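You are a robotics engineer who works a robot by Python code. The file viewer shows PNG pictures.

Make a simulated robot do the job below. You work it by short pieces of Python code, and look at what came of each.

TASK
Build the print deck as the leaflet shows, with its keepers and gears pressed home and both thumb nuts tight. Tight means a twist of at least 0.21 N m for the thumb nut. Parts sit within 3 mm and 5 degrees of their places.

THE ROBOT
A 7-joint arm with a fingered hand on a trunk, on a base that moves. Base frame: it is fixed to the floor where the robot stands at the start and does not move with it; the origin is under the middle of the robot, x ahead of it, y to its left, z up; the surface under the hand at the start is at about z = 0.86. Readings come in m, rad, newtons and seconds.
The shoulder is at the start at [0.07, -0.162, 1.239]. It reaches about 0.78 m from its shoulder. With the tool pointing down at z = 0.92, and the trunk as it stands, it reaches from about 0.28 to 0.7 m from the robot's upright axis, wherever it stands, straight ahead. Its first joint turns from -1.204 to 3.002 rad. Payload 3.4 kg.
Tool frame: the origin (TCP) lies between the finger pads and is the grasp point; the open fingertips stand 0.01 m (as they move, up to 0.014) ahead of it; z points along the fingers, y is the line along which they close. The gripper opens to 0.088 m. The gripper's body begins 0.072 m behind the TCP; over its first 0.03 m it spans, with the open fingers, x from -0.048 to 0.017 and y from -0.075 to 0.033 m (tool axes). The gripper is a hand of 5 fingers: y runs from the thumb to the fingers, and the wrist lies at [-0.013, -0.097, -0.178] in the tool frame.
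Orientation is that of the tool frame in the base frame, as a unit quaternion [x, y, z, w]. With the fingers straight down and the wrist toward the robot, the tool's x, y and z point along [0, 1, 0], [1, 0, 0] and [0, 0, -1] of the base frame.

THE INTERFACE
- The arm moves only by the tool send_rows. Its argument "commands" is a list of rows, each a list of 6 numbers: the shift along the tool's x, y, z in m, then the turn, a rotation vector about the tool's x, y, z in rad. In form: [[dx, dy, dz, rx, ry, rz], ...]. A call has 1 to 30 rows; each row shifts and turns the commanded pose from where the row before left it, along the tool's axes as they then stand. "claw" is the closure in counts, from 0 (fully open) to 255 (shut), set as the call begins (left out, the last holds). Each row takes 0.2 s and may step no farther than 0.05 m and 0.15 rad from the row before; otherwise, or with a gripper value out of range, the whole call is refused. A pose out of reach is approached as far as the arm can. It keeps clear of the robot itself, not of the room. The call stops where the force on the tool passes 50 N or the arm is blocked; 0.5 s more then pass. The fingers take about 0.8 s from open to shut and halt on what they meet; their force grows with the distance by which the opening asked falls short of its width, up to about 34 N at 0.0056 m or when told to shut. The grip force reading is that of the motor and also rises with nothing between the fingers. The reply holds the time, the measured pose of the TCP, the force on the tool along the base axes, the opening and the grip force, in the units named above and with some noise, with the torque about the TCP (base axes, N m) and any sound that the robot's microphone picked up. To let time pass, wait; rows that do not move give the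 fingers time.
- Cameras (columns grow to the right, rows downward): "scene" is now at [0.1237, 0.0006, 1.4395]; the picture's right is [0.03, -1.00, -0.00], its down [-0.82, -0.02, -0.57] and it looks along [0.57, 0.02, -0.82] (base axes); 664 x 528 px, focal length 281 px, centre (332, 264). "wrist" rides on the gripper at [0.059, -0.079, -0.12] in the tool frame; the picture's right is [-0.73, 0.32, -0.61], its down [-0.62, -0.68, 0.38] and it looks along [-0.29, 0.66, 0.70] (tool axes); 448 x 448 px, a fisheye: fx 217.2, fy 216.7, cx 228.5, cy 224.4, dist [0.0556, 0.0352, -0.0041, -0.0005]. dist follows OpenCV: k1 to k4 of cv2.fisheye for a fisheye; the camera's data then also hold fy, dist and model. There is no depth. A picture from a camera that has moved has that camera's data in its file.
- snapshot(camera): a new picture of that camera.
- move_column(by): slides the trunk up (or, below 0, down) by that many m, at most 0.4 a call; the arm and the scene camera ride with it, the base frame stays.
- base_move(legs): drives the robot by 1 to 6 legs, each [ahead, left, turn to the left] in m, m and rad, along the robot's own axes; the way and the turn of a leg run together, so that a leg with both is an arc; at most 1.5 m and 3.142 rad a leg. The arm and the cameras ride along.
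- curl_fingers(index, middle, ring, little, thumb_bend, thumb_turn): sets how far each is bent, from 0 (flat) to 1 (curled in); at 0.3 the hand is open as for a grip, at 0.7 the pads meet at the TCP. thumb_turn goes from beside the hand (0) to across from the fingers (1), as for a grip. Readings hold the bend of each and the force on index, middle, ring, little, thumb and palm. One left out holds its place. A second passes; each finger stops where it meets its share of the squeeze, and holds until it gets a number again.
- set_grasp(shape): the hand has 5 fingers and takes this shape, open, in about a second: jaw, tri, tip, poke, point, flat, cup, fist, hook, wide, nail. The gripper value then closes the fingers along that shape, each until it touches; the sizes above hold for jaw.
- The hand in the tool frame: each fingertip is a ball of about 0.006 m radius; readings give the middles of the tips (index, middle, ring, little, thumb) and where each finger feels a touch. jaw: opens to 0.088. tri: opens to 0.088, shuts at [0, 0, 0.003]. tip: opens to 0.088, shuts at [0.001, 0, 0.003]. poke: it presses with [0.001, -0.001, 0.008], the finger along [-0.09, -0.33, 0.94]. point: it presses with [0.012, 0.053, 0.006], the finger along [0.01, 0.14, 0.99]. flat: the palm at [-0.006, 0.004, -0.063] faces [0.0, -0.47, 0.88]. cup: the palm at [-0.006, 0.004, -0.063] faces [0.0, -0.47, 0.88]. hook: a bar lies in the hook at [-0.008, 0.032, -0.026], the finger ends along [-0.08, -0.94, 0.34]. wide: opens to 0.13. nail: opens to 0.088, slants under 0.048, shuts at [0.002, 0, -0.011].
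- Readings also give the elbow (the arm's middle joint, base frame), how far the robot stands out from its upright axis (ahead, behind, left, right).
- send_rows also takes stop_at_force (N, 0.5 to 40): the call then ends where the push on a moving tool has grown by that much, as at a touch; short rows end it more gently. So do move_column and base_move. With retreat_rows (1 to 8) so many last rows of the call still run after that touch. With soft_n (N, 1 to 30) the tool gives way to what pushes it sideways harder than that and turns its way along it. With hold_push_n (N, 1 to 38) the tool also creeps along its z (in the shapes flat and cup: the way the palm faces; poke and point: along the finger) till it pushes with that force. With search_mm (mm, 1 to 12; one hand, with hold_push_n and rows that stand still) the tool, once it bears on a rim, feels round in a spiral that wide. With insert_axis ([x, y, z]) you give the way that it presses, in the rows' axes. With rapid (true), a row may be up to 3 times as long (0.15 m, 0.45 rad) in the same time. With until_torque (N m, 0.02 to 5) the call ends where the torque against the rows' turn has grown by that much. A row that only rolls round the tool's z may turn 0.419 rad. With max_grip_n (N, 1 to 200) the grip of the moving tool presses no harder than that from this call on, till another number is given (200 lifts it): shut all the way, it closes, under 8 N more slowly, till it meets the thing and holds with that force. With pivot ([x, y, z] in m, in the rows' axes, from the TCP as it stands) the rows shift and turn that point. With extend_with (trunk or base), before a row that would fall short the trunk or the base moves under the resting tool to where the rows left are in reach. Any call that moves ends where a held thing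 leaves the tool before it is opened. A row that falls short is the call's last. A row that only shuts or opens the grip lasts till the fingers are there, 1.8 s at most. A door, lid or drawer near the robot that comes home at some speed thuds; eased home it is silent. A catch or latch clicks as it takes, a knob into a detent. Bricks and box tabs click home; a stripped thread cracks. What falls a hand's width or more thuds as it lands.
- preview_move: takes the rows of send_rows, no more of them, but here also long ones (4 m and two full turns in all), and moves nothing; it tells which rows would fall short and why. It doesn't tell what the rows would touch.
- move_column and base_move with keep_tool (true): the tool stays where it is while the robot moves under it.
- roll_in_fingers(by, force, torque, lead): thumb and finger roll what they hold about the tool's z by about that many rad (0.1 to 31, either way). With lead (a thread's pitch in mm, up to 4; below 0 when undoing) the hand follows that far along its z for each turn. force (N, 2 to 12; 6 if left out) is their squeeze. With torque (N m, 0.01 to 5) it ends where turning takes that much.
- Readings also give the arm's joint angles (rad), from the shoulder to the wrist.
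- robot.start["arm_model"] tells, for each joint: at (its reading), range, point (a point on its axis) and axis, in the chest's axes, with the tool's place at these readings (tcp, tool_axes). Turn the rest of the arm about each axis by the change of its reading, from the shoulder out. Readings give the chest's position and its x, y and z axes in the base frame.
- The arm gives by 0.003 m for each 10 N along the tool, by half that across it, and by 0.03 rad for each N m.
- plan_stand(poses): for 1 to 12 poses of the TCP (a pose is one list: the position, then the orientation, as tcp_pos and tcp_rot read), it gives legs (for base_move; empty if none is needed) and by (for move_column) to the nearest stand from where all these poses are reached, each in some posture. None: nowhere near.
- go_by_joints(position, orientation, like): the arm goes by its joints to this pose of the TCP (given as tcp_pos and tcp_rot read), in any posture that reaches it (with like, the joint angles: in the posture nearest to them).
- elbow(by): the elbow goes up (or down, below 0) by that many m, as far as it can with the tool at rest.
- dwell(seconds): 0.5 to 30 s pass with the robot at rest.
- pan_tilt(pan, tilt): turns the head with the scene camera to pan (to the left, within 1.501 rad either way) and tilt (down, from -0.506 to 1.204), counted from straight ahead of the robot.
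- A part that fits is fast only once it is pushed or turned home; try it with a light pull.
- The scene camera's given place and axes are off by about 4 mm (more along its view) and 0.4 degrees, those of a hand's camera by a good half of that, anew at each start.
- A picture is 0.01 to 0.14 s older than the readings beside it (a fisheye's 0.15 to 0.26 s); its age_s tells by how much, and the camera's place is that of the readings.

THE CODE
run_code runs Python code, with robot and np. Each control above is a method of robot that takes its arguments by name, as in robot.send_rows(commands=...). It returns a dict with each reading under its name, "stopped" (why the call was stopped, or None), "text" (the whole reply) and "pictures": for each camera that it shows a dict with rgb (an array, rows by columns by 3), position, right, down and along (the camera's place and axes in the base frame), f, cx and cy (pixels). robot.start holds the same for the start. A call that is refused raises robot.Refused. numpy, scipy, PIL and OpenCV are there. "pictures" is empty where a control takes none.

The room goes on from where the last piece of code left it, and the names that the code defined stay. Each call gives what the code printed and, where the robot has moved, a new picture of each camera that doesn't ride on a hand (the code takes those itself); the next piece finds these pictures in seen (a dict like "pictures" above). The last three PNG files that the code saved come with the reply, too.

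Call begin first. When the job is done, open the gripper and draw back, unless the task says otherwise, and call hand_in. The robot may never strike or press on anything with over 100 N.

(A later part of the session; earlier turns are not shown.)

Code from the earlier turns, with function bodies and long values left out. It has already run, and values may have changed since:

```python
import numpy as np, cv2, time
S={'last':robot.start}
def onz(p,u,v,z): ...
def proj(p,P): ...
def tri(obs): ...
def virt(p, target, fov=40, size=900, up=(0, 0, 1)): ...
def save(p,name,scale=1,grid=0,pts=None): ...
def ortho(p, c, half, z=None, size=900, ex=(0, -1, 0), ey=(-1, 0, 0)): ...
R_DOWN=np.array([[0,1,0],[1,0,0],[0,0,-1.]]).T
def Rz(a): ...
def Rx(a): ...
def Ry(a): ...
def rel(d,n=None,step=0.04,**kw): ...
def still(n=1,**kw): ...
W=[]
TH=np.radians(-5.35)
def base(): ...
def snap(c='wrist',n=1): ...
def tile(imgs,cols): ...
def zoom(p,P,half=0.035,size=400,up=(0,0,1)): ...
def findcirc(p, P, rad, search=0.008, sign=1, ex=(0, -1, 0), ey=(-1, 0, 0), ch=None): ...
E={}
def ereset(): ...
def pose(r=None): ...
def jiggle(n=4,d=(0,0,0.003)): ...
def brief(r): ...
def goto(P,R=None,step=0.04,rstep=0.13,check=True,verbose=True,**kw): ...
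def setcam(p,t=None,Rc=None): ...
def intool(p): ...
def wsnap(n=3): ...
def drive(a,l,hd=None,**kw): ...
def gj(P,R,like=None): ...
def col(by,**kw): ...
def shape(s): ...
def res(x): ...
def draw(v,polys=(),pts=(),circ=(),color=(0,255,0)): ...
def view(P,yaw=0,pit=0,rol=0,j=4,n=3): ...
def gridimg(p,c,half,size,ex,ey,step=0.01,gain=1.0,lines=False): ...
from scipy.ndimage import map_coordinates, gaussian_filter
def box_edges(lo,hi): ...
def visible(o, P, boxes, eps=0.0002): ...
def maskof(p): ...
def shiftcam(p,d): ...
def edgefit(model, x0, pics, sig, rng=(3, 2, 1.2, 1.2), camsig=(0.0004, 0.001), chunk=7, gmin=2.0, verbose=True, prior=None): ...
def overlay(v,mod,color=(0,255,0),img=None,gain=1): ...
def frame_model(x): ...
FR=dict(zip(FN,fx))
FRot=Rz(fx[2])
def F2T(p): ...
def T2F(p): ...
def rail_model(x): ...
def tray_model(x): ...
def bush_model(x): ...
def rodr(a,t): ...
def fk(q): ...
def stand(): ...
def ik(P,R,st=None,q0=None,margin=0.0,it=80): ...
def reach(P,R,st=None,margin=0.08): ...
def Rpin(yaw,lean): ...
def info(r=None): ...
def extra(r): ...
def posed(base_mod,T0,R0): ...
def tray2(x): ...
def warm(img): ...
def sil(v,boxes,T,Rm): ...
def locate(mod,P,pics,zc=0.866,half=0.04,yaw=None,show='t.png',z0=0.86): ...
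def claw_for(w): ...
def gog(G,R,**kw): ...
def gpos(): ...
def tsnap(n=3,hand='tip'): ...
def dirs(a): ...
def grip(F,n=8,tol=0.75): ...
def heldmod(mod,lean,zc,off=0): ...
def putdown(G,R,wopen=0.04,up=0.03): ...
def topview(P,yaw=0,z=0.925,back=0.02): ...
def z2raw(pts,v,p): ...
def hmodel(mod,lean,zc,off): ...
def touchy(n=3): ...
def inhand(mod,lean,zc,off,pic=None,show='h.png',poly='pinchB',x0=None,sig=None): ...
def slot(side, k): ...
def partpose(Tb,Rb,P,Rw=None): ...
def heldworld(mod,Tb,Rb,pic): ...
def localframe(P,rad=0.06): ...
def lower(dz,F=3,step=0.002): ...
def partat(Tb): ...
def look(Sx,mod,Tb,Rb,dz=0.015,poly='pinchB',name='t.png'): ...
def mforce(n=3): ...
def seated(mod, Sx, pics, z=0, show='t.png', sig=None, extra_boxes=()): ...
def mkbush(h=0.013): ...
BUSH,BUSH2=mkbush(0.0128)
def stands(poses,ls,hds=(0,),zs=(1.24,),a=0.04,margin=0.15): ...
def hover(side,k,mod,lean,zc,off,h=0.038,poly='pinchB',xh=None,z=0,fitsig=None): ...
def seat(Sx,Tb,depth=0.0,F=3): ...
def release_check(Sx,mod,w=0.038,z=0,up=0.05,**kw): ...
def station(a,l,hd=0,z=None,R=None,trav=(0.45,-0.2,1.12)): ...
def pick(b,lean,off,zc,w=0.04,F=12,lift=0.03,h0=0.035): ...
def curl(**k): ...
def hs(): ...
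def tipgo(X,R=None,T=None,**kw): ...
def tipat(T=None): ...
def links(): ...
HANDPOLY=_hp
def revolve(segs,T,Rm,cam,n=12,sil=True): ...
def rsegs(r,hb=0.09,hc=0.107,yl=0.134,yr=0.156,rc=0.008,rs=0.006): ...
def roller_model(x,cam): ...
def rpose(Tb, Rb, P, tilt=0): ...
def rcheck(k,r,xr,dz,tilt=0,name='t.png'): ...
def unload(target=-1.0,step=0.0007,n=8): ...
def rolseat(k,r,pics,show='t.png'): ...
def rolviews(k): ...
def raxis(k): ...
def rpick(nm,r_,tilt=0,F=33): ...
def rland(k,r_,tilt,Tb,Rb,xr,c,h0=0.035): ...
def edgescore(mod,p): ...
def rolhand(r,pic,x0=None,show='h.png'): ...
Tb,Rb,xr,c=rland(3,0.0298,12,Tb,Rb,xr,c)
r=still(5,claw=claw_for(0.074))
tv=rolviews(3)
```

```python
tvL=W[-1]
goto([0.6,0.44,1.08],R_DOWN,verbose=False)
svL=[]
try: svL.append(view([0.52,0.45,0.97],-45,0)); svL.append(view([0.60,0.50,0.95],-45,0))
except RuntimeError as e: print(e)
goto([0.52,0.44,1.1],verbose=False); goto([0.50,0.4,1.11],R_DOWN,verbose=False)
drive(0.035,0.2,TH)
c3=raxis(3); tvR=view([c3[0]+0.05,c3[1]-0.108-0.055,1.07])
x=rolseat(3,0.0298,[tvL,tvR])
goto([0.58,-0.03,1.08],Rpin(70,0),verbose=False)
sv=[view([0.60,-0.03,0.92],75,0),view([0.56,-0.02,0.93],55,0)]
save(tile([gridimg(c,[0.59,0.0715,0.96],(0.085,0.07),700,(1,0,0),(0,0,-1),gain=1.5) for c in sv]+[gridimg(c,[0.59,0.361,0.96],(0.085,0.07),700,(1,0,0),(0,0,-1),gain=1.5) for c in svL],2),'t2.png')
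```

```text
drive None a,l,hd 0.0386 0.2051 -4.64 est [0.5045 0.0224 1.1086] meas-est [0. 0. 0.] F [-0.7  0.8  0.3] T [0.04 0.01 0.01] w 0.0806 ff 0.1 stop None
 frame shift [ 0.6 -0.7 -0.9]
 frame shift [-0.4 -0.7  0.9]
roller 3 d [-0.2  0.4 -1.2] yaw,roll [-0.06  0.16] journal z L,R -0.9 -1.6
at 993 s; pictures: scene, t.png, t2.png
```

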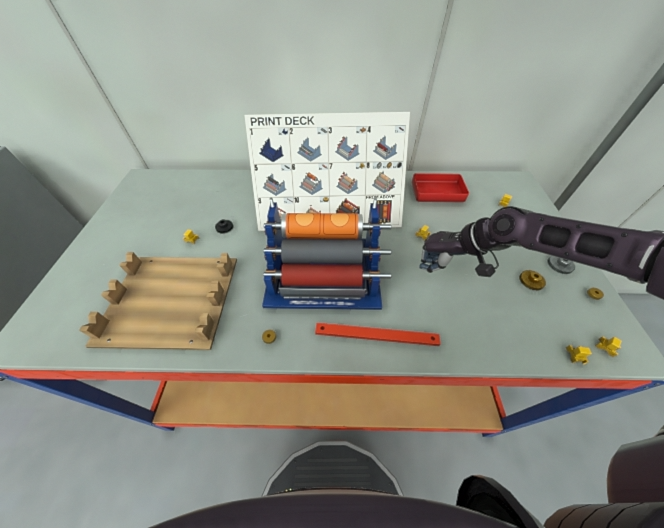

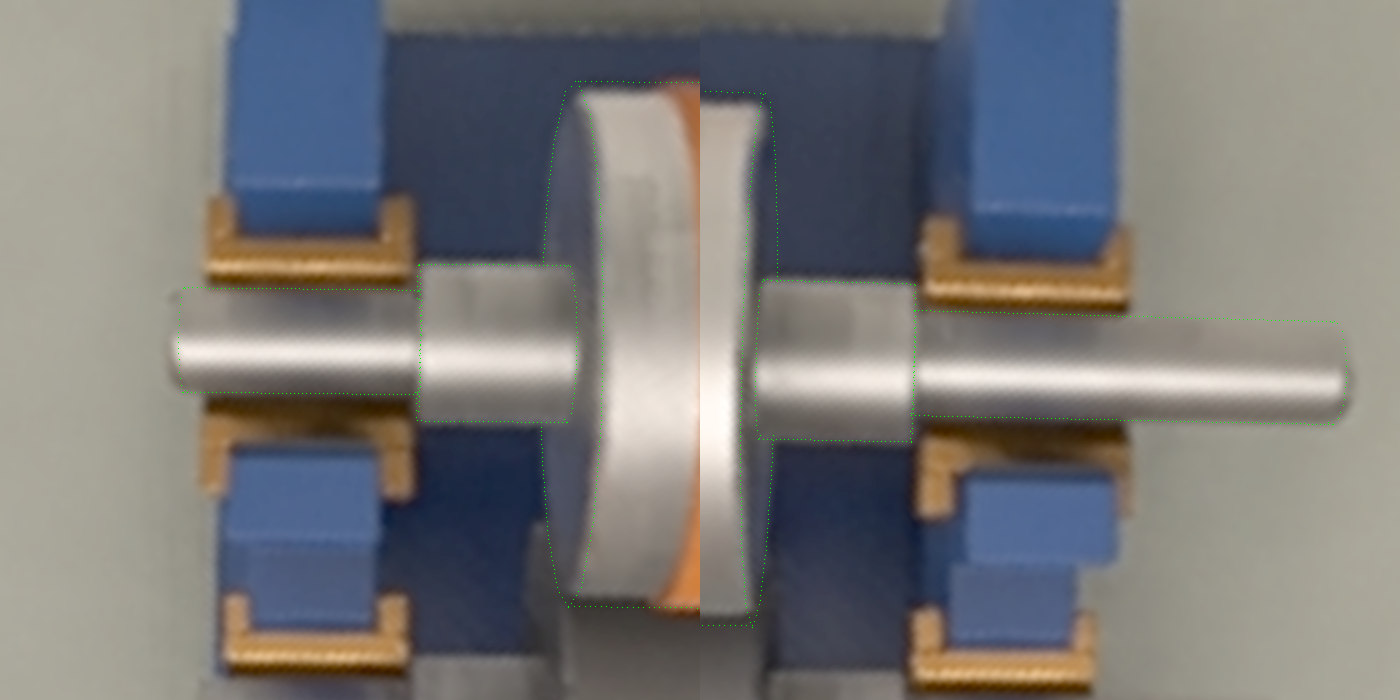

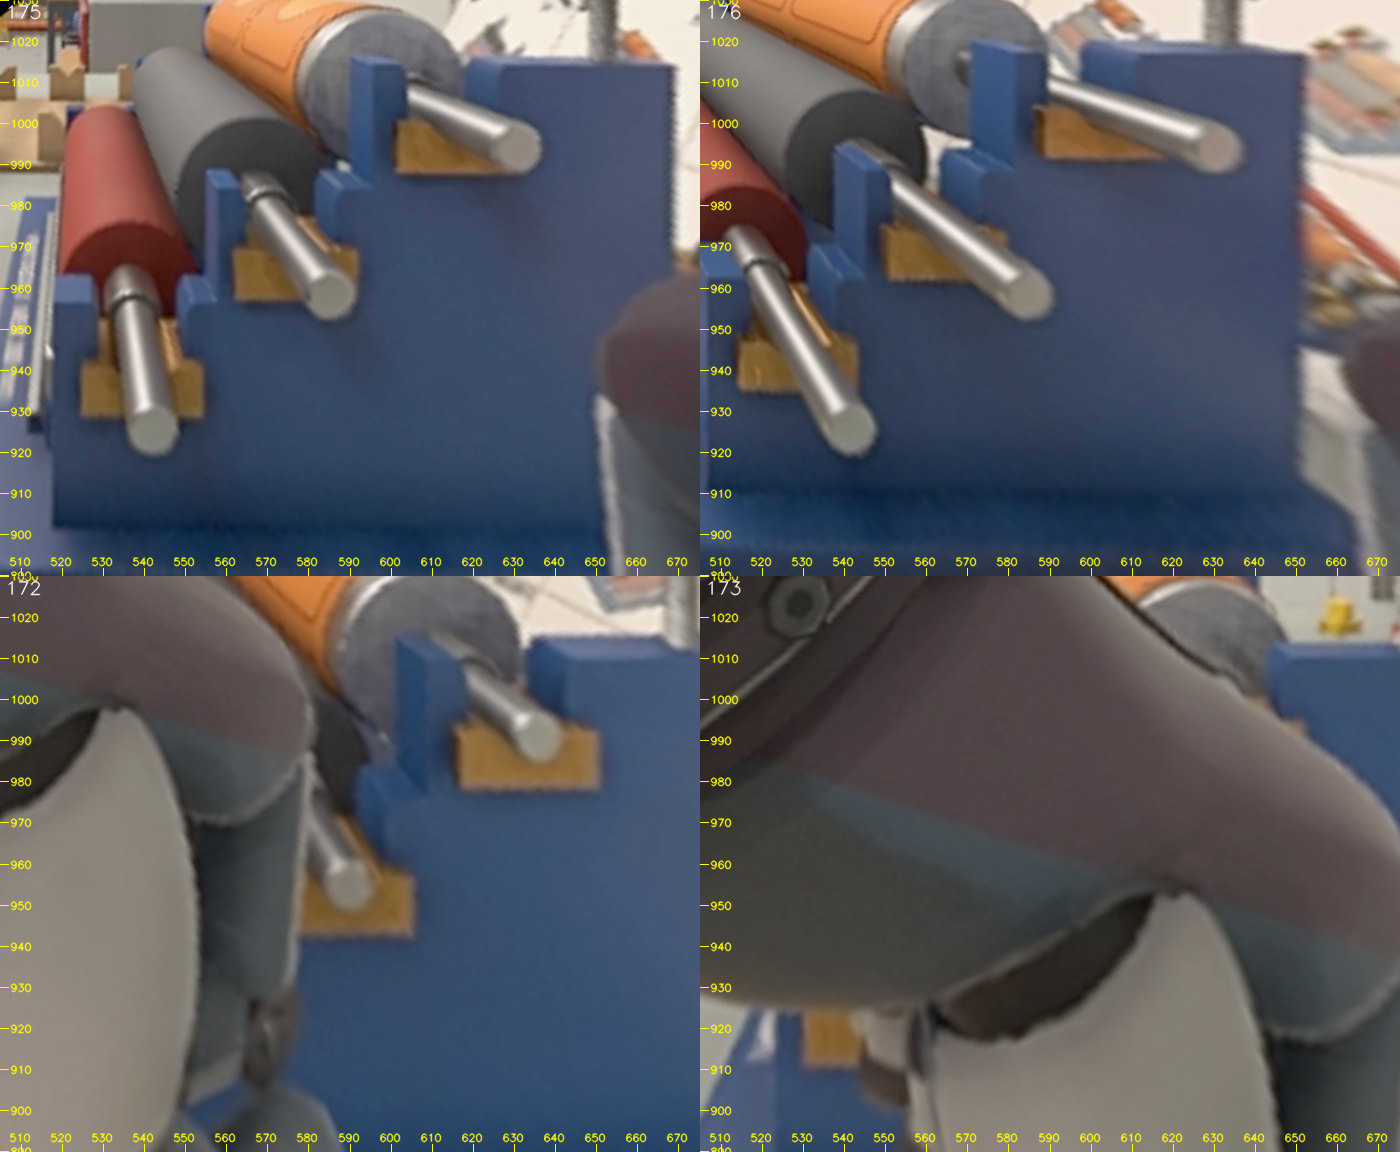

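```python
import inspect
import types
fl=[n for n,f in globals().items() if isinstance(f,types.FunctionType)]
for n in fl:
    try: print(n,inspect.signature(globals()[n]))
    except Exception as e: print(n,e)
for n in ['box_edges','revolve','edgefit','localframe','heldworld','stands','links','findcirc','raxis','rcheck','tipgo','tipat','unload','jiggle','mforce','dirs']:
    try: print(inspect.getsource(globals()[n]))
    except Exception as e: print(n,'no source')
print(FR); print(len(BUSH[0]),BUSH[1]); print(BUSH2[1]); print(HANDPOLY.keys())
print(pose(), base())
```

```text
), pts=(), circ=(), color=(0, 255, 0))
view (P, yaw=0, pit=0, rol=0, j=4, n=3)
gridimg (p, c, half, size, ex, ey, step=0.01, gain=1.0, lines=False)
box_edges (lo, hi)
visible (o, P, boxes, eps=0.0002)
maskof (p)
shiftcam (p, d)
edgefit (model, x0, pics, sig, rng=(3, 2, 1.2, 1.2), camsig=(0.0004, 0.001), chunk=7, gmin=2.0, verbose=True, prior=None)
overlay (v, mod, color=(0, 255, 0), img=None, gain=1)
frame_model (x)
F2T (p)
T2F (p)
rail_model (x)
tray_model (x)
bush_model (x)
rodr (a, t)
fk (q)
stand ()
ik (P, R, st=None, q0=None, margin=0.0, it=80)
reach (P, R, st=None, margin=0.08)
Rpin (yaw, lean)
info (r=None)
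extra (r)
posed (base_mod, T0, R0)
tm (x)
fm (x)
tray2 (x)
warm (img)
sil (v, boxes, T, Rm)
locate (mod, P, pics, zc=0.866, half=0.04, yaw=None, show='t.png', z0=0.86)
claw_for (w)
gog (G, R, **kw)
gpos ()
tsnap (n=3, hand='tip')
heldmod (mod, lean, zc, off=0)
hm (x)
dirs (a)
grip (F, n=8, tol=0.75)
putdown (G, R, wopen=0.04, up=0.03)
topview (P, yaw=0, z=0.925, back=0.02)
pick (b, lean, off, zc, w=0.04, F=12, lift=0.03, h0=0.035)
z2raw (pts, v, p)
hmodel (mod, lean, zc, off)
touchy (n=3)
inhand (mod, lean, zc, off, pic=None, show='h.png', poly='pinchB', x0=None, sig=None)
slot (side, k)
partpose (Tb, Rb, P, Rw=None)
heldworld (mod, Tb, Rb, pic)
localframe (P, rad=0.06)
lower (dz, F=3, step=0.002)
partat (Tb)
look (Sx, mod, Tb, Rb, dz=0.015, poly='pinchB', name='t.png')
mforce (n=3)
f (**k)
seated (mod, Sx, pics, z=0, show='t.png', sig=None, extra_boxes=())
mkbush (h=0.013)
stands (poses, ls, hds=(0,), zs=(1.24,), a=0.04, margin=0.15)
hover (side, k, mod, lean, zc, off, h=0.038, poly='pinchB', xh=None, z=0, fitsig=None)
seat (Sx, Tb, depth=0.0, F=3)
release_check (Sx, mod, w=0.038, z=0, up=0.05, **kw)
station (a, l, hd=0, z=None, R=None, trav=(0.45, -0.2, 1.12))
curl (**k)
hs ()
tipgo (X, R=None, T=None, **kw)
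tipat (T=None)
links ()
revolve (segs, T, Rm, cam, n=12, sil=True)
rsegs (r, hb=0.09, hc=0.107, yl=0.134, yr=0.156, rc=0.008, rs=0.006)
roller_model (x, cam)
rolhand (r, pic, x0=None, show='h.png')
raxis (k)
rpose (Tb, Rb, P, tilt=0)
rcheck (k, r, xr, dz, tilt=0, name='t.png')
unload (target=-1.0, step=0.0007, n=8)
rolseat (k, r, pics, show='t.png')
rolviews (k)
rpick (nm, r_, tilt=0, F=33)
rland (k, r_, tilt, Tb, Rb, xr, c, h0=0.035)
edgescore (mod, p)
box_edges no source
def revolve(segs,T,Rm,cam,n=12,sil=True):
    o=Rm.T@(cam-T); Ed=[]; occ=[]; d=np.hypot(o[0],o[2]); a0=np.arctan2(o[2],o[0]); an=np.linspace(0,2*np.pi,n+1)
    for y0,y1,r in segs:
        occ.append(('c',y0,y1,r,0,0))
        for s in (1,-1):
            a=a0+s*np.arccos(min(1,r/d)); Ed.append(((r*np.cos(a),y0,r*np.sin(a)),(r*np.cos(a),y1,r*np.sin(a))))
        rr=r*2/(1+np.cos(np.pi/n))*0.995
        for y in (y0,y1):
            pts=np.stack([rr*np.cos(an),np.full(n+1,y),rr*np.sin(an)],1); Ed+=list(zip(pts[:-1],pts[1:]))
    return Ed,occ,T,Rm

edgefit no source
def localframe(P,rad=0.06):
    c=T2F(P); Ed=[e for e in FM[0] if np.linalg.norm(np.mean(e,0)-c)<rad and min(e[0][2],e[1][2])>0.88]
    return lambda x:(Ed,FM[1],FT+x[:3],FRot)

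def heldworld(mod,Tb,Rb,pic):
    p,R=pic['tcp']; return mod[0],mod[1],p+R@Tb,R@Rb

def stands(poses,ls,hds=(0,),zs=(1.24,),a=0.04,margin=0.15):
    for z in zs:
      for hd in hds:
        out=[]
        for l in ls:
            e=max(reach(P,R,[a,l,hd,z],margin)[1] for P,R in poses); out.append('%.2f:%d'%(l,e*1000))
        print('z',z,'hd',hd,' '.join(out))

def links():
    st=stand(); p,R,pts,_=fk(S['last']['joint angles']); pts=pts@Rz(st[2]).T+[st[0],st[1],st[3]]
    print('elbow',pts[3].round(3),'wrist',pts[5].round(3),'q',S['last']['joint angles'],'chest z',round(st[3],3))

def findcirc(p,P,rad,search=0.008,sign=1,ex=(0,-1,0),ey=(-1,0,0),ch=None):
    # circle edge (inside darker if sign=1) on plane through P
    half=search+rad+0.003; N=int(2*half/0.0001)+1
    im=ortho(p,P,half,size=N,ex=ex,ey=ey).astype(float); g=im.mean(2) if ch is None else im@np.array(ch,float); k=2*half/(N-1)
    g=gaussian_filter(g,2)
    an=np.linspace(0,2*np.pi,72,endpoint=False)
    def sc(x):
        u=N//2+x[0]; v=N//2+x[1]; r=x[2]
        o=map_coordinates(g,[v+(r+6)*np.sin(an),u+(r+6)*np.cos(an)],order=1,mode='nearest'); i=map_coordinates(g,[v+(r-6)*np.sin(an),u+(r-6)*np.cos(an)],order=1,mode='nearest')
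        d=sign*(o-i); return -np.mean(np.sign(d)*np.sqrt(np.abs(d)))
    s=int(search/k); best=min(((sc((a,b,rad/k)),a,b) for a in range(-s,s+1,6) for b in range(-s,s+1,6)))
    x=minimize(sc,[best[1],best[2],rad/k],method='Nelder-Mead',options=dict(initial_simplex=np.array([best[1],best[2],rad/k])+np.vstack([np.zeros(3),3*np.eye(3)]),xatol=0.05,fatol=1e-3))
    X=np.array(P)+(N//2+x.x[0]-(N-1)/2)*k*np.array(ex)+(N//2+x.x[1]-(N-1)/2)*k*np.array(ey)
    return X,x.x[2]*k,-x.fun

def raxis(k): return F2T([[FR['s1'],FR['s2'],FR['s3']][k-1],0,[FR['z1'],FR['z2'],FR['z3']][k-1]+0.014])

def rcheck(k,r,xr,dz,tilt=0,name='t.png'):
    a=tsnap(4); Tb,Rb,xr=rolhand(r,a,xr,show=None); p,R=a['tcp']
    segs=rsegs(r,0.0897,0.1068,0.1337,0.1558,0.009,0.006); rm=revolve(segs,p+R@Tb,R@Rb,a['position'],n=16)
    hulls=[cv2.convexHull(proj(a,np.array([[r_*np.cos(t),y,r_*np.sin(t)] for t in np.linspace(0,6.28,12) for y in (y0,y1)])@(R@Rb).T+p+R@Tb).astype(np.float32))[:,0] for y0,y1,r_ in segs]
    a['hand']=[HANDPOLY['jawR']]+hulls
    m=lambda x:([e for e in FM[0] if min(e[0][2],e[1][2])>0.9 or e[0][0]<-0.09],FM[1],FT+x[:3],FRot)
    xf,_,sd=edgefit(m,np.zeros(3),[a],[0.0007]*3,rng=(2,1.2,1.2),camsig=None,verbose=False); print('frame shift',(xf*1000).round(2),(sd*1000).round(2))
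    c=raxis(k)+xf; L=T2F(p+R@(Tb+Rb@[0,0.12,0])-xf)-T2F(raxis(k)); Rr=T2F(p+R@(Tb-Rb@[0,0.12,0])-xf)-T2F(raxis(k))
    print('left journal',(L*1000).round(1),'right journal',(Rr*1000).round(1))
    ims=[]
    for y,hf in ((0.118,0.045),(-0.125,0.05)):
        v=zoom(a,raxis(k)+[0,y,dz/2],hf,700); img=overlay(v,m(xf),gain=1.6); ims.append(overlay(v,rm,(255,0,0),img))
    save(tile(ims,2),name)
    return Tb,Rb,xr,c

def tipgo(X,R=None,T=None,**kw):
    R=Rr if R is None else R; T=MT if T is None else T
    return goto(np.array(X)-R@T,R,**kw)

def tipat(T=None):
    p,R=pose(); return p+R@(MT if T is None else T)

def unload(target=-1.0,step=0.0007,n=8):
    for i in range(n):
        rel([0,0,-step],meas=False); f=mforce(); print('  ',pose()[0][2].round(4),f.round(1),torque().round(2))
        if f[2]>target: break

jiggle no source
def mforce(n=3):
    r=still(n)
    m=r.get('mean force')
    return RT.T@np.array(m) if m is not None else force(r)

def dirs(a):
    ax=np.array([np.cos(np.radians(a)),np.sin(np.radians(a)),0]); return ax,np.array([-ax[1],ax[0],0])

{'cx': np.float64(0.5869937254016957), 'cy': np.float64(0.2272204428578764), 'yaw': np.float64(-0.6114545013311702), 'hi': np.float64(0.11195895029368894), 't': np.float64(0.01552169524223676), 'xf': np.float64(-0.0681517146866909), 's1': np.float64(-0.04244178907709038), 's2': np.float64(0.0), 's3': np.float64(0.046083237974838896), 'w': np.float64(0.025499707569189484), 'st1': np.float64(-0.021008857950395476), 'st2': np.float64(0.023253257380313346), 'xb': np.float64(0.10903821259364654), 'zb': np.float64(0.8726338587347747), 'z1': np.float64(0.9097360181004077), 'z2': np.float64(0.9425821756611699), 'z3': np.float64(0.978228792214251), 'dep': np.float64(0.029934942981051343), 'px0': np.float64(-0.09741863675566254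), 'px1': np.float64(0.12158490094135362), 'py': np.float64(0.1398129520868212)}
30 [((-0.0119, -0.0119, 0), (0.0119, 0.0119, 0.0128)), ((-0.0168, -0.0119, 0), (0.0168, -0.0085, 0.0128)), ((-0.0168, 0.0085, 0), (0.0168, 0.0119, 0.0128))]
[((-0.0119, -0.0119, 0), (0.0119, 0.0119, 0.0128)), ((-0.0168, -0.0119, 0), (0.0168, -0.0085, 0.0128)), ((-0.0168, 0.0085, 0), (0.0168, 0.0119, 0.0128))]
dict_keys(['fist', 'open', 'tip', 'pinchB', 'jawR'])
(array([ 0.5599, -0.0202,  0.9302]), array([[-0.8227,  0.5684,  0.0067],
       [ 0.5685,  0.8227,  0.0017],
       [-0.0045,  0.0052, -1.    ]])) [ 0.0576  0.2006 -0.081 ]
at 993 s; pictures: none, as the robot has not moved
```

```python
s=snap('scene')
import PIL.Image as PI
print([n for n in fl[:60]])
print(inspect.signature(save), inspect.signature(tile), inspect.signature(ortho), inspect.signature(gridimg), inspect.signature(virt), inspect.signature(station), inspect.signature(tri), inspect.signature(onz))
save(cv2.resize(s['rgb'],None,fx=2,fy=2,interpolation=cv2.INTER_CUBIC),'s.png')
```

```text
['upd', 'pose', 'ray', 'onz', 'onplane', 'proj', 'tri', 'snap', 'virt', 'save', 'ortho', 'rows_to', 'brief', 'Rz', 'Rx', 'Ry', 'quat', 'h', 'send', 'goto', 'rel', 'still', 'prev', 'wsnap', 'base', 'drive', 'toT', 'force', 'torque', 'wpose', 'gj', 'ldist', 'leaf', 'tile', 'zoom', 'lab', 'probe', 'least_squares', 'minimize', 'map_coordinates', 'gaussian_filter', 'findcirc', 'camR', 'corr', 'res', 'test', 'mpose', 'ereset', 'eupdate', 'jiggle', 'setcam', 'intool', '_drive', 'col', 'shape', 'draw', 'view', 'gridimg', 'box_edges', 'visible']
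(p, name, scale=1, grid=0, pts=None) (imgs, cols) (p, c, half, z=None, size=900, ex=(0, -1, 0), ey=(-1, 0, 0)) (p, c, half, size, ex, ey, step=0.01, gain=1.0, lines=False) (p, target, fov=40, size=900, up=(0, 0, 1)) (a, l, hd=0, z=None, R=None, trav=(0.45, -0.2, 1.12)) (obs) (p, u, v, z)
at 993 s; pictures: s.png
```

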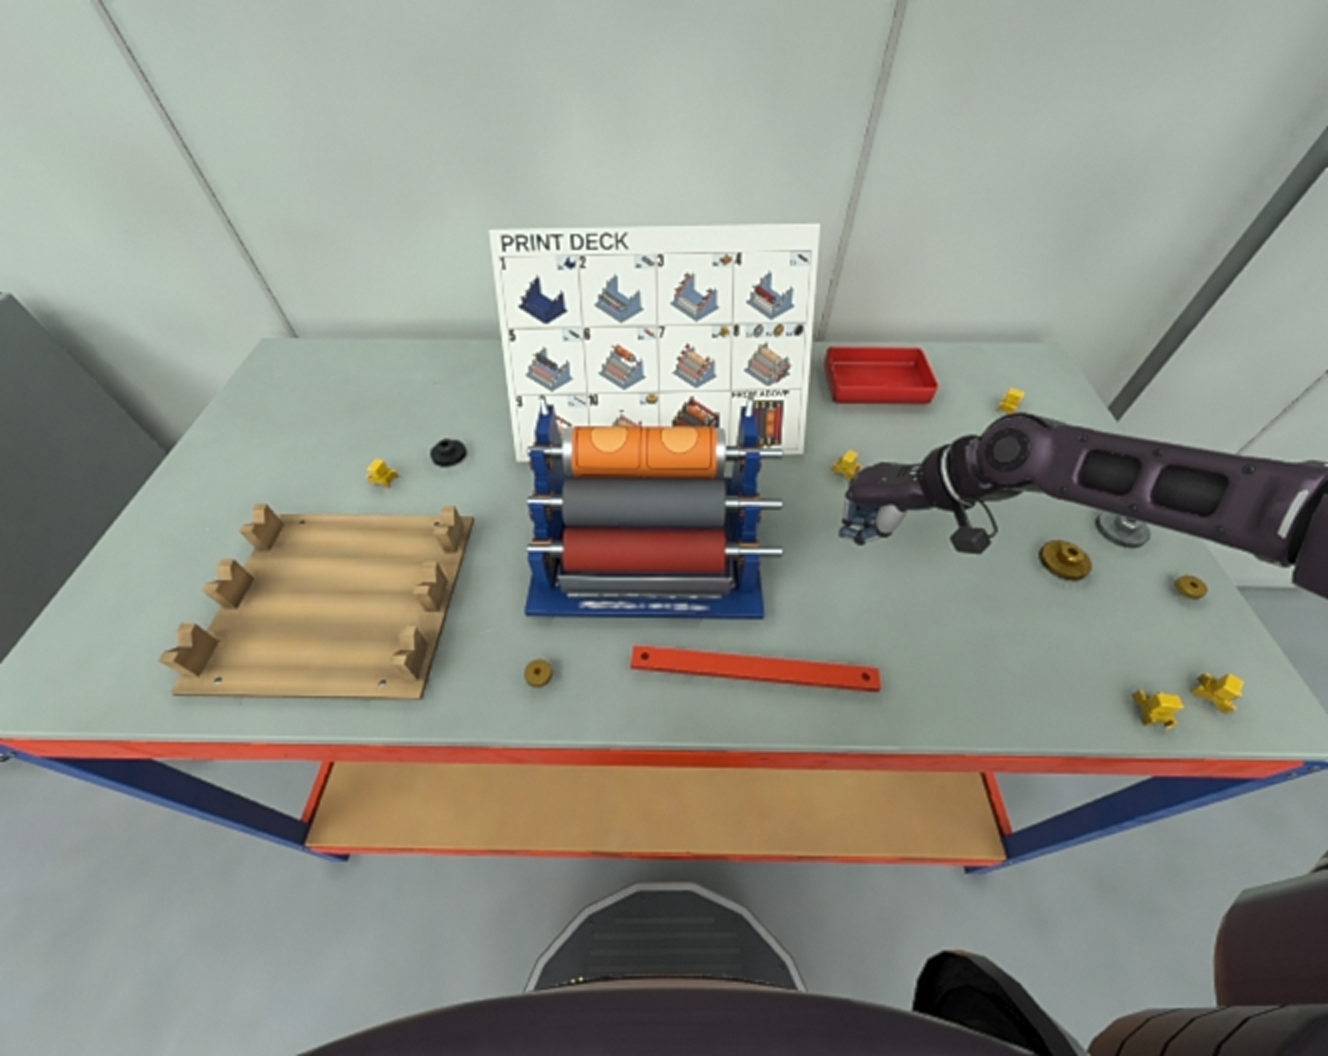

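```python
r=rel([0,0,0.15]); print(info(r))
poses=[(np.array([0.378,-0.31,0.885]),Rpin(45,0)),(np.array([0.40,-0.383,0.885]),Rpin(0,0))]
stands(poses,[-0.2,-0.1,0,0.05,0.1,0.17,0.2],zs=(1.24,))
for yaw in (89,):
  for lean in (0,-15,-25):
    poses=[(slot(-1,k)+[0,0,0.045],Rpin(yaw,lean)) for k in (1,2,3)]
    print(lean); stands(poses,[-0.2,-0.1,0,0.05,0.1,0.17,0.2,0.3],zs=(1.24,))
```

```text
est [ 0.5599 -0.0202  1.0801] meas-est [ 0.5 -0.3 -0.8] F [ 0.   0.  -0.1] T [ 0.03  0.01 -0.03] w 0.0806 ff 0.0 stop None
   tips [[0.0041, -0.0036, -0.0483], [-0.0081, -0.0073, -0.0484], [0.0173, 0.0152, -0.0157]]
   ff [0.0, 0.0, 0.0, 0.1, 0.0, 0.0] touch None
z 1.24 hd 0 -0.20:7 -0.10:0 0.00:0 0.05:0 0.10:0 0.17:0 0.20:0
0
z 1.24 hd 0 -0.20:78 -0.10:22 0.00:0 0.05:0 0.10:0 0.17:0 0.20:0 0.30:0
-15
z 1.24 hd 0 -0.20:62 -0.10:0 0.00:0 0.05:0 0.10:0 0.17:0 0.20:0 0.30:0
-25
z 1.24 hd 0 -0.20:62 -0.10:0 0.00:0 0.05:0 0.10:0 0.17:0 0.20:0 0.30:0
at 994 s; pictures: scene
```

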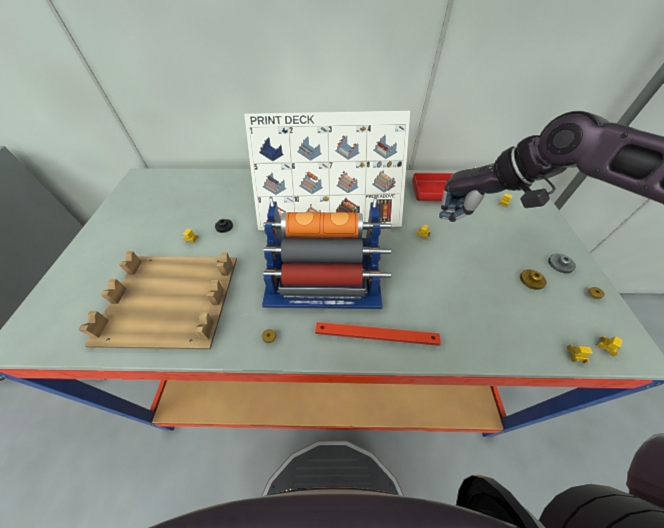

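```python
k3=np.array([0.378,-0.31,0.875]); k4=np.array([0.400,-0.383,0.875])
goto([0.45,-0.3,1.05],Rpin(0,0),verbose=False)
kp=[]
a=topview(k3,0,0.93); a['hand']=HANDPOLY['fist']; kp.append(a)
a=topview(k3,45,0.93); a['hand']=HANDPOLY['fist']; kp.append(a)
print([ (p['position']).round(3) for p in kp])
save(tile([kp[0]['rgb'],kp[1]['rgb']],2),'raw.png')
save(tile([zoom(p,k3,0.04,700,up=(1,0,0))['rgb'] for p in kp],2),'t.png')
```

```text
[array([ 0.359, -0.3  ,  1.05 ]), array([ 0.357, -0.317,  1.05 ])]
at 1003 s; pictures: scene, raw.png, t.png
```

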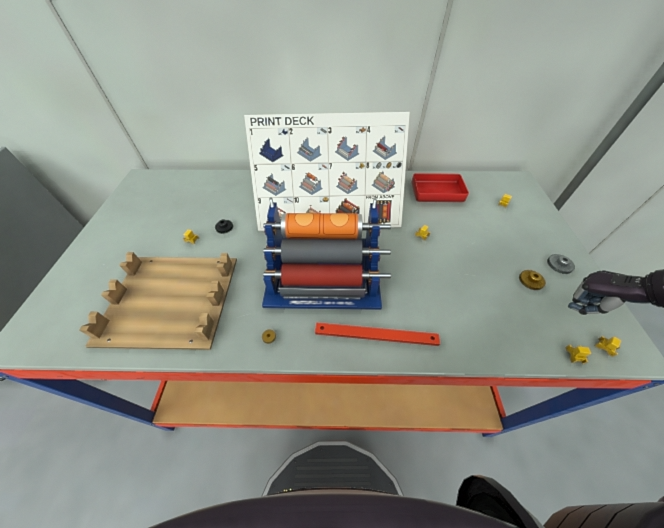

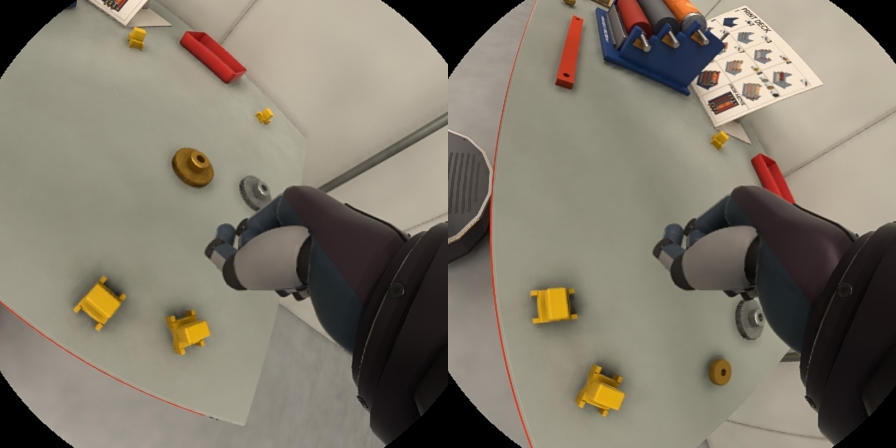

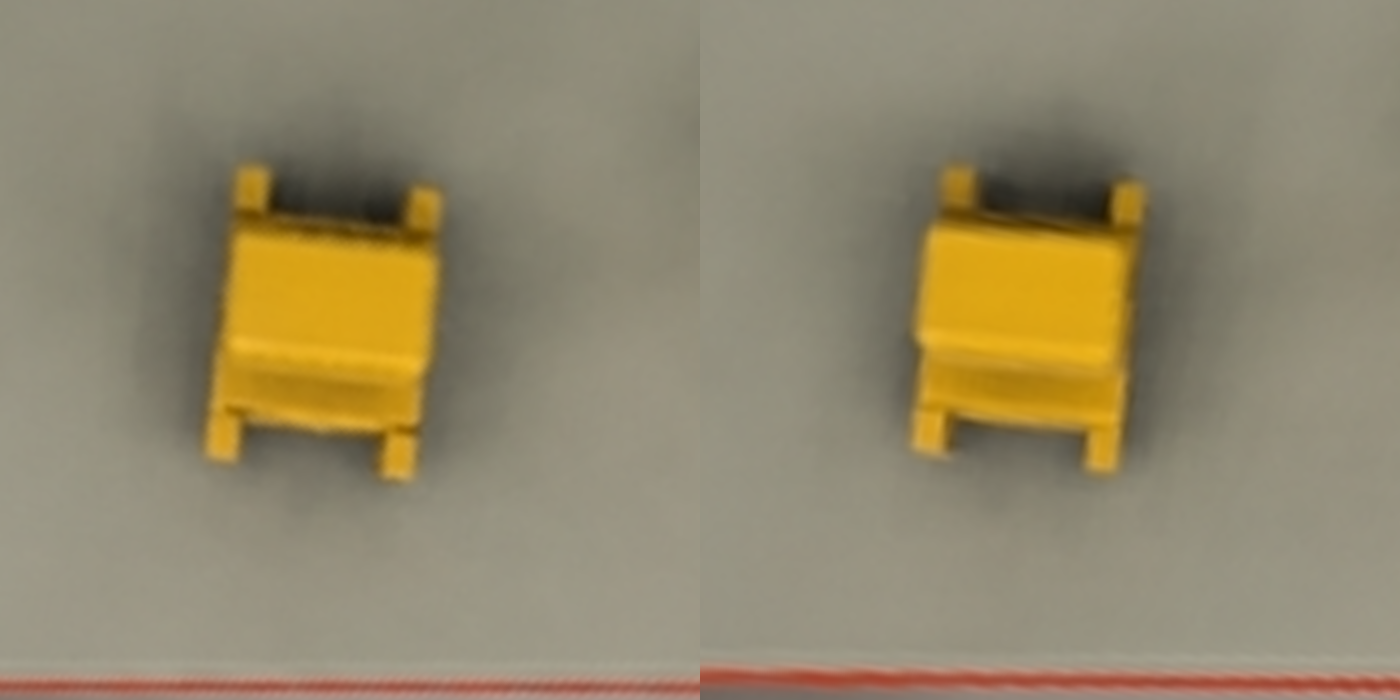

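```python
CAMT=np.array([0.0596,-0.077,-0.12])
def camgo(C,yaw,pit,rol=0,hand='fist'):
    R=Rz(yaw)@Ry(pit)@Rx(rol)@R_DOWN; P=np.array(C)-R@CAMT
    assert P[2]>0.915,P
    goto(P,R,verbose=False); jiggle(3); a=wsnap(4); a['hand']=HANDPOLY[hand]; links(); return a
rel([0,0,0.05])
a=camgo([0.365,-0.42,0.975],70,-35); kp.append(a)
a=camgo([0.28,-0.34,0.975],10,-35); kp.append(a)
save(tile([zoom(p,k3,0.03,700)['rgb'] for p in kp[2:]]+[zoom(p,k4,0.03,700)['rgb'] for p in kp[2:]],2),'t.png')
```

```text
Traceback (most recent call last):
  File "code112", line 8, in <module>
    a=camgo([0.365,-0.42,0.975],70,-35); kp.append(a)
  File "code112", line 6, in camgo
    goto(P,R,verbose=False); jiggle(3); a=wsnap(4); a['hand']=HANDPOLY[hand]; links(); return a
    ~~~~^^^^^^^^^^^^^^^^^^^
RuntimeError: NOT IN REACH: would fall short: row 3, 4, 5, 6 (row 3: joint 5, 6 at its end (1 is at the shoulder); short by 0.009 m and 0.105 rad; no clear posture reaches the last pose from here; it does with the base 0.0 m ahead and -0.2 to the left; with extend_with the robot looks for a place from which the rows are in reach)
at 1004 s; pictures: scene
```

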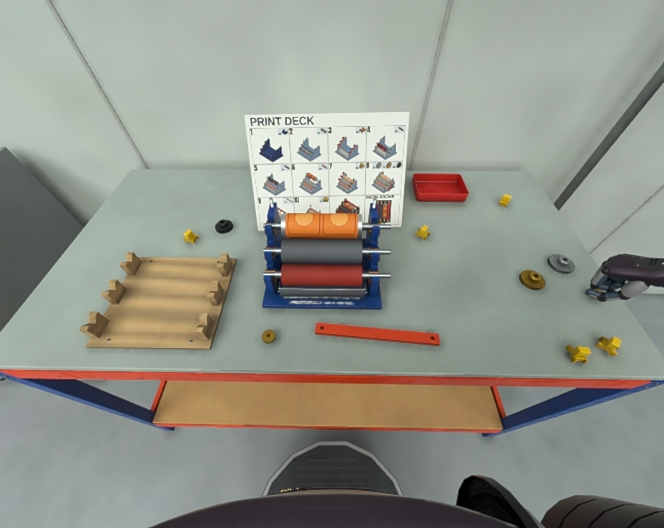

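```python
a=camgo([0.28,-0.33,0.975],0,-35); kp.append(a)
a=camgo([0.36,-0.21,0.975],-60,-35); kp.append(a)
save(tile([zoom(p,k3,0.03,700)['rgb'] for p in kp[2:]]+[zoom(p,k4,0.03,700)['rgb'] for p in kp[2:]],2),'t.png')
```

```text
elbow [ 0.066 -0.203  1.062] wrist [ 0.23  -0.402  1.015] q [2.789, 2.293, -2.442, 1.103, 2.108, -0.805, -1.419] chest z 1.248
Traceback (most recent call last):
  File "code113", line 3, in <module>
    a=camgo([0.36,-0.21,0.975],-60,-35); kp.append(a)
  File "code112", line 6, in camgo
    goto(P,R,verbose=False); jiggle(3); a=wsnap(4); a['hand']=HANDPOLY[hand]; links(); return a
    ~~~~^^^^^^^^^^^^^^^^^^^
RuntimeError: NOT IN REACH: would fall short: row 8, 9 (row 8: joint 2, 3 at its end (1 is at the shoulder); short by 0.004 m and 0.052 rad; another posture of the arm reaches the last pose; with extend_with the robot looks for a place from which the rows are in reach)
at 1011 s; pictures: scene
```

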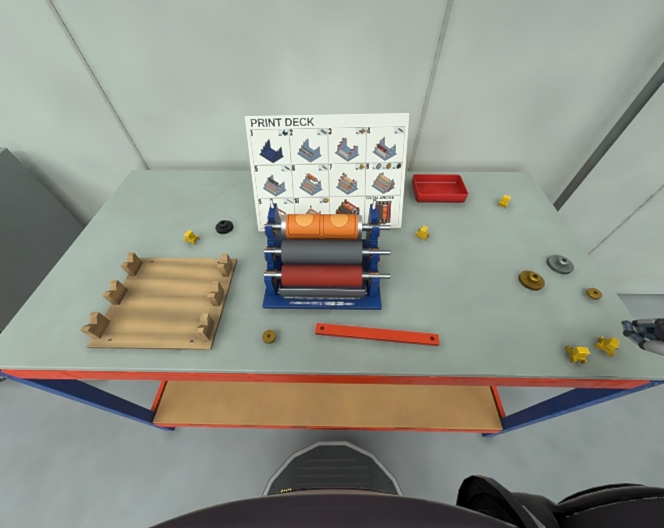

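```python
try:
    a=camgo([0.36,-0.21,0.985],-35,-30); kp.append(a)
except Exception as e: print(e)
save(tile([zoom(p,k3,0.03,700)['rgb'] for p in kp[2:]]+[zoom(p,k4,0.03,700)['rgb'] for p in kp[2:]],2),'t.png')
```

```text
elbow [ 0.038 -0.144  1.01 ] wrist [ 0.281 -0.241  1.026] q [2.744, 2.55, -2.56, 1.81, 0.208, -0.616, 0.538] chest z 1.248
at 1014 s; pictures: scene, t.png
```

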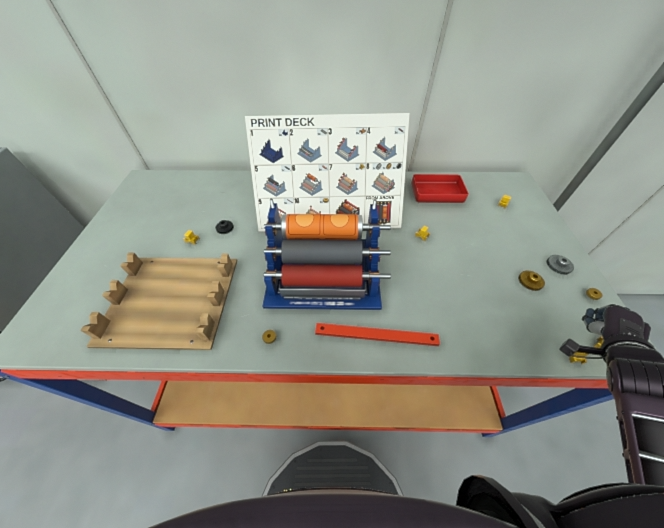

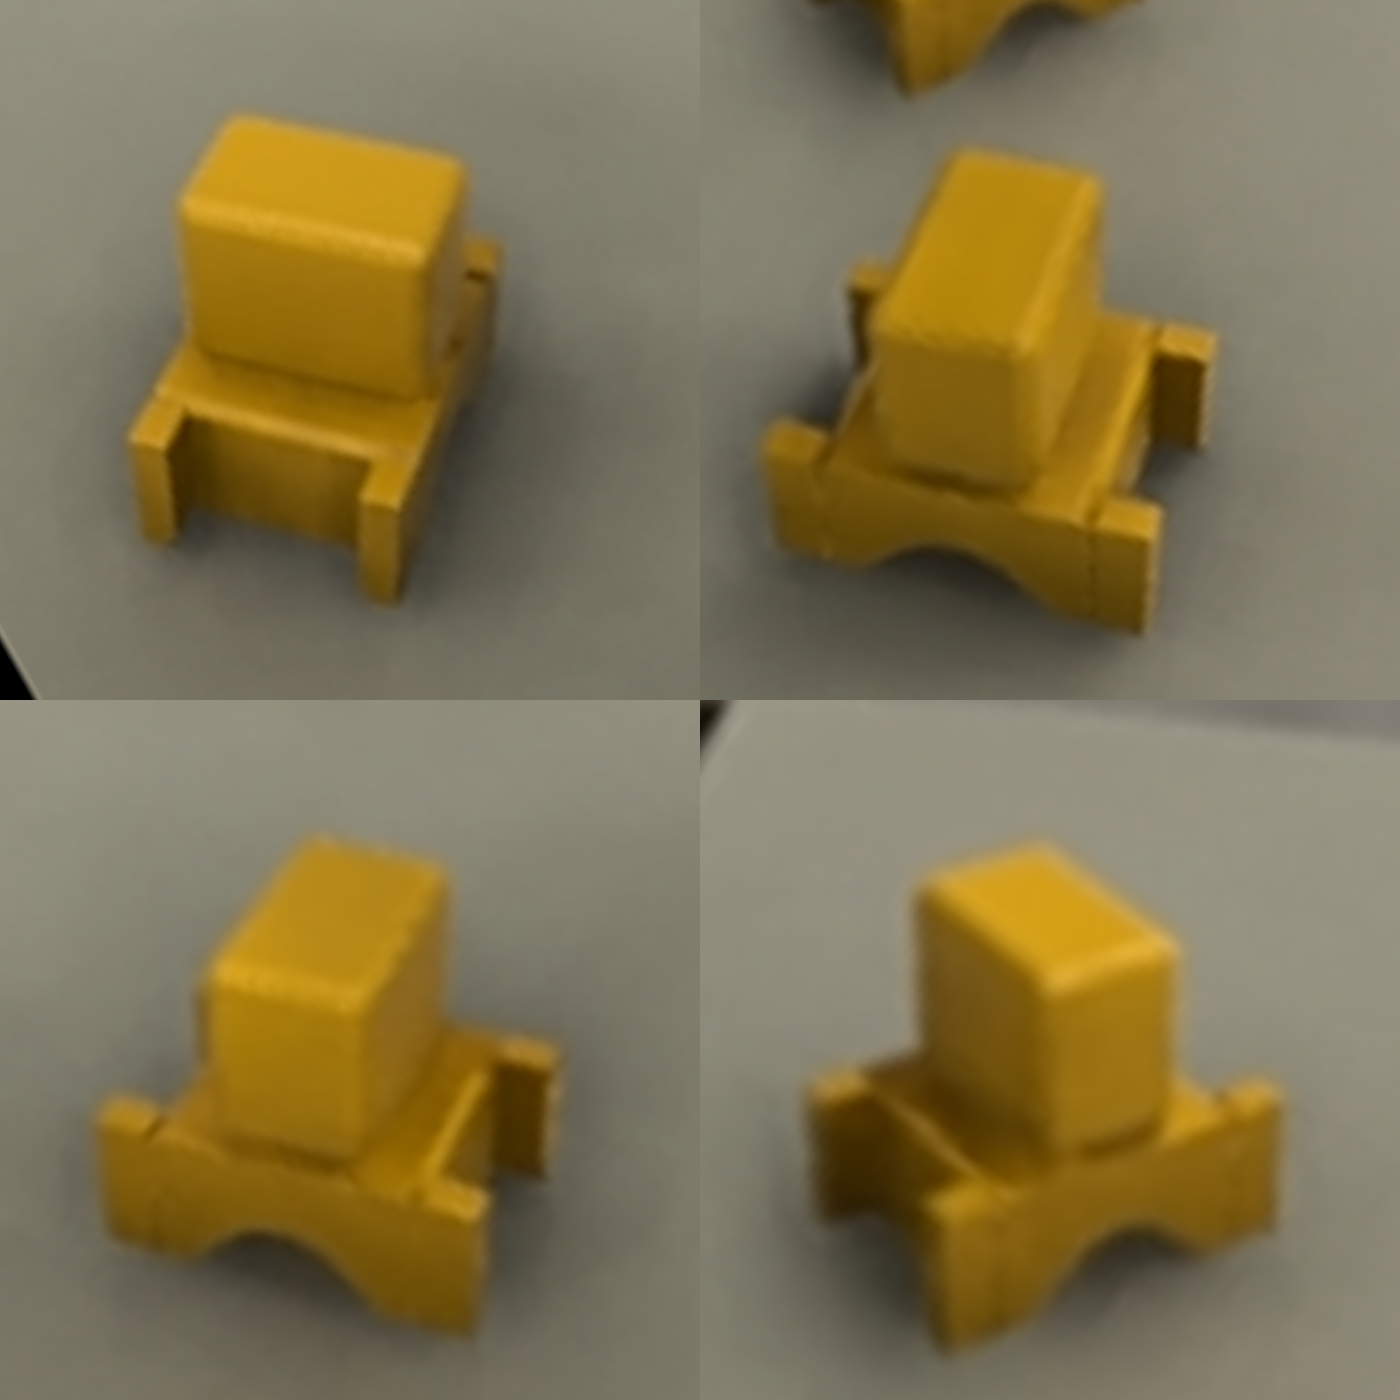

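```python
def mkkeeper(bx=0.012,by=0.012,hb=0.013,ex=0.017,ey=0.0085,hx=0.007,hy=0.011,ht=0.032):
    o=[(-ex,-by),(ex,-by),(ex,-ey),(bx,-ey),(bx,ey),(ex,ey),(ex,by),(-ex,by),(-ex,ey),(-bx,ey),(-bx,-ey),(-ex,-ey)]
    Ed=[]
    for i in range(12):
        a,b=o[i],o[(i+1)%12]
        Ed.append(((a[0],a[1],hb),(b[0],b[1],hb)))
        if i in (0,6):
            s=np.sign(a[1]); Ed.append(((-ex,s*by,0),(-0.009,s*by,0))); Ed.append(((0.009,s*by,0),(ex,s*by,0)))
        else: Ed.append(((a[0],a[1],0),(b[0],b[1],0)))
        if abs(a[0])>bx+1e-6: Ed.append(((a[0],a[1],0),(a[0],a[1],hb)))
    c=0.0015
    for sx in (1,-1):
        Ed.append(((sx*hx,-hy+c,ht),(sx*hx,hy-c,ht))); Ed.append(((-hx+c,sx*hy,ht),(hx-c,sx*hy,ht)))
        for sy in (1,-1): Ed.append(((sx*hx,sy*hy,hb+0.001),(sx*hx,sy*hy,ht-c)))
    B=[((-bx,-by,0),(bx,by,hb)),((-ex,-by,0),(ex,-ey,hb)),((-ex,ey,0),(ex,by,hb)),((-hx,-hy,hb),(hx,hy,ht))]
    return [(np.array(a),np.array(b)) for a,b in Ed],B
KEEP=mkkeeper()
b3=locate(KEEP,k3,kp,zc=0.875,show='t3.png'); b4=locate(KEEP,k4,kp,zc=0.875,show='t4.png'); print(b3,b4)
```

```text
locate [  0.3818  -0.3071 173.8991] -> [  0.3818  -0.3071 173.9636] axis 84.0 sd [0.0002 0.0002 0.185 ]
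locate [ 0.3995 -0.3815 45.3528] -> [ 0.3994 -0.3811 45.1286] axis -44.9 sd [0.0002 0.0002 0.2658]
[ 0.3818 -0.3071 83.9636] [  0.3994  -0.3811 -44.8714]
at 1014 s; pictures: t3.png, t4.png
```

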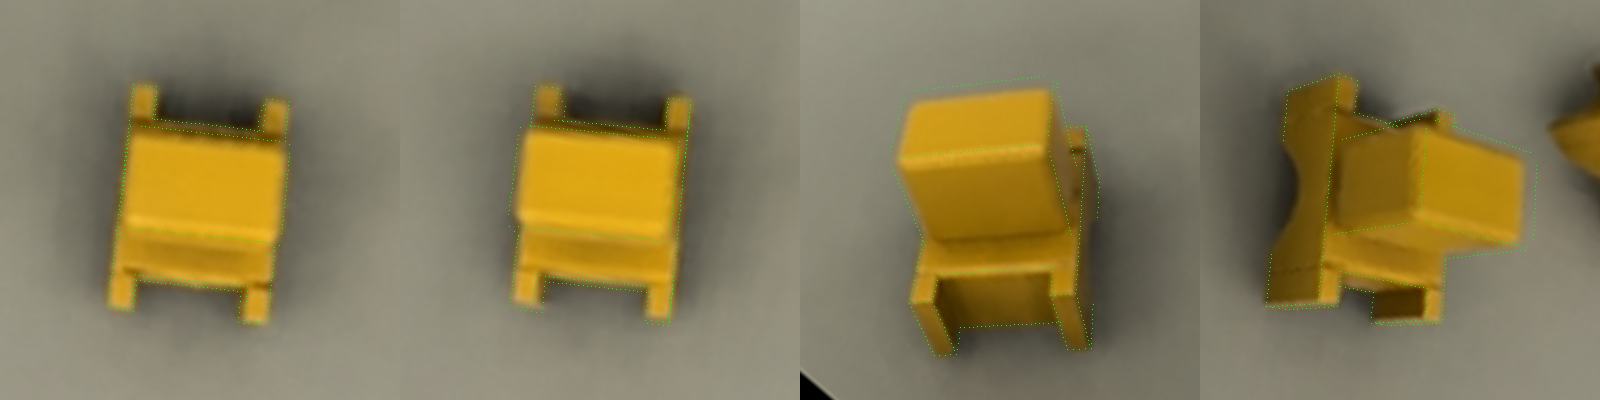

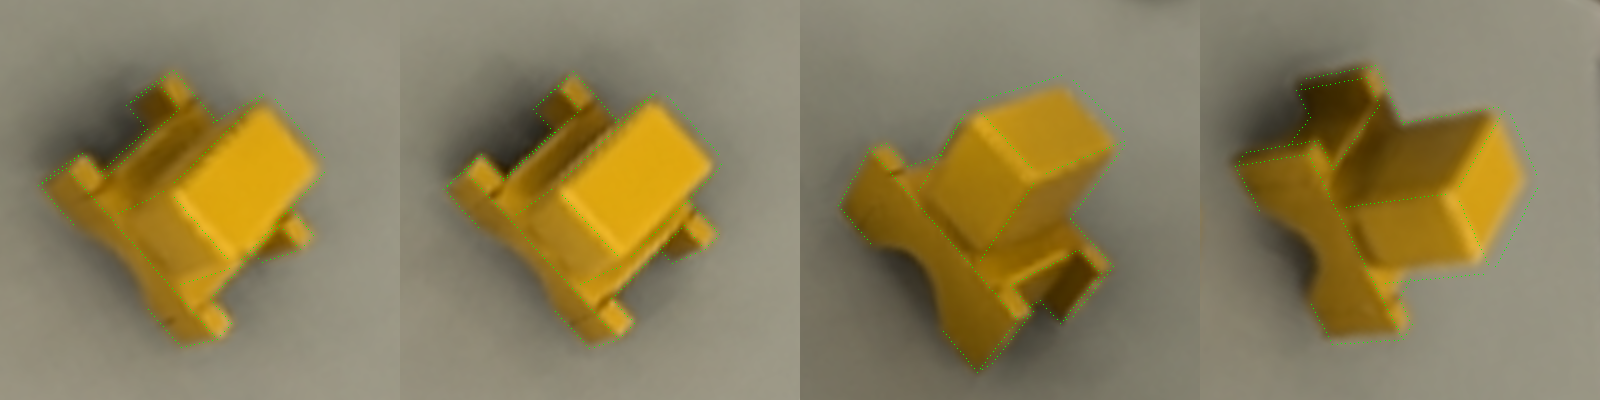

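```python
d0=np.array([0.012,0.012,0.013,0.017,0.0085,0.007,0.011,0.031])
outs=[]
for b in (b3,b4):
    def m(x):
        K=mkkeeper(*x[3:]); return K[0],K[1],np.array([x[0],x[1],0.86]),Rz(np.degrees(x[2])-90)
    x,_,sd=edgefit(m,np.r_[b[0],b[1],np.radians(b[2]),d0],kp,[0.001,0.001,0.02]+[0.001]*7+[0.002],verbose=False)
    print((x[3:]*1000).round(2),x[:2].round(4),np.degrees(x[2]).round(1)); outs.append(x)
dk=np.mean([o[3:] for o in outs],0); KEEP=mkkeeper(*dk)
b3=locate(KEEP,k3,kp,zc=0.875,show='t3.png'); b4=locate(KEEP,k4,kp,zc=0.875,show=None)
# leaflet close-ups taken earlier
print(len(W))
```

```text
[12.08 11.8  12.37 16.66  8.36  6.69 10.83 29.28] [ 0.3819 -0.3072] 84.0
[12.08 11.76 12.41 16.54  8.47  6.44 10.44 29.36] [ 0.3997 -0.3811] -44.7
locate [  0.3819  -0.3072 174.1814] -> [  0.382   -0.3072 174.005 ] axis 84.0 sd [0.0002 0.0002 0.1888]
locate [ 0.3996 -0.3818 45.0573] -> [ 0.3997 -0.3811 45.3841] axis -44.6 sd [0.0002 0.0002 0.2481]
181
at 1014 s; pictures: t3.png
```

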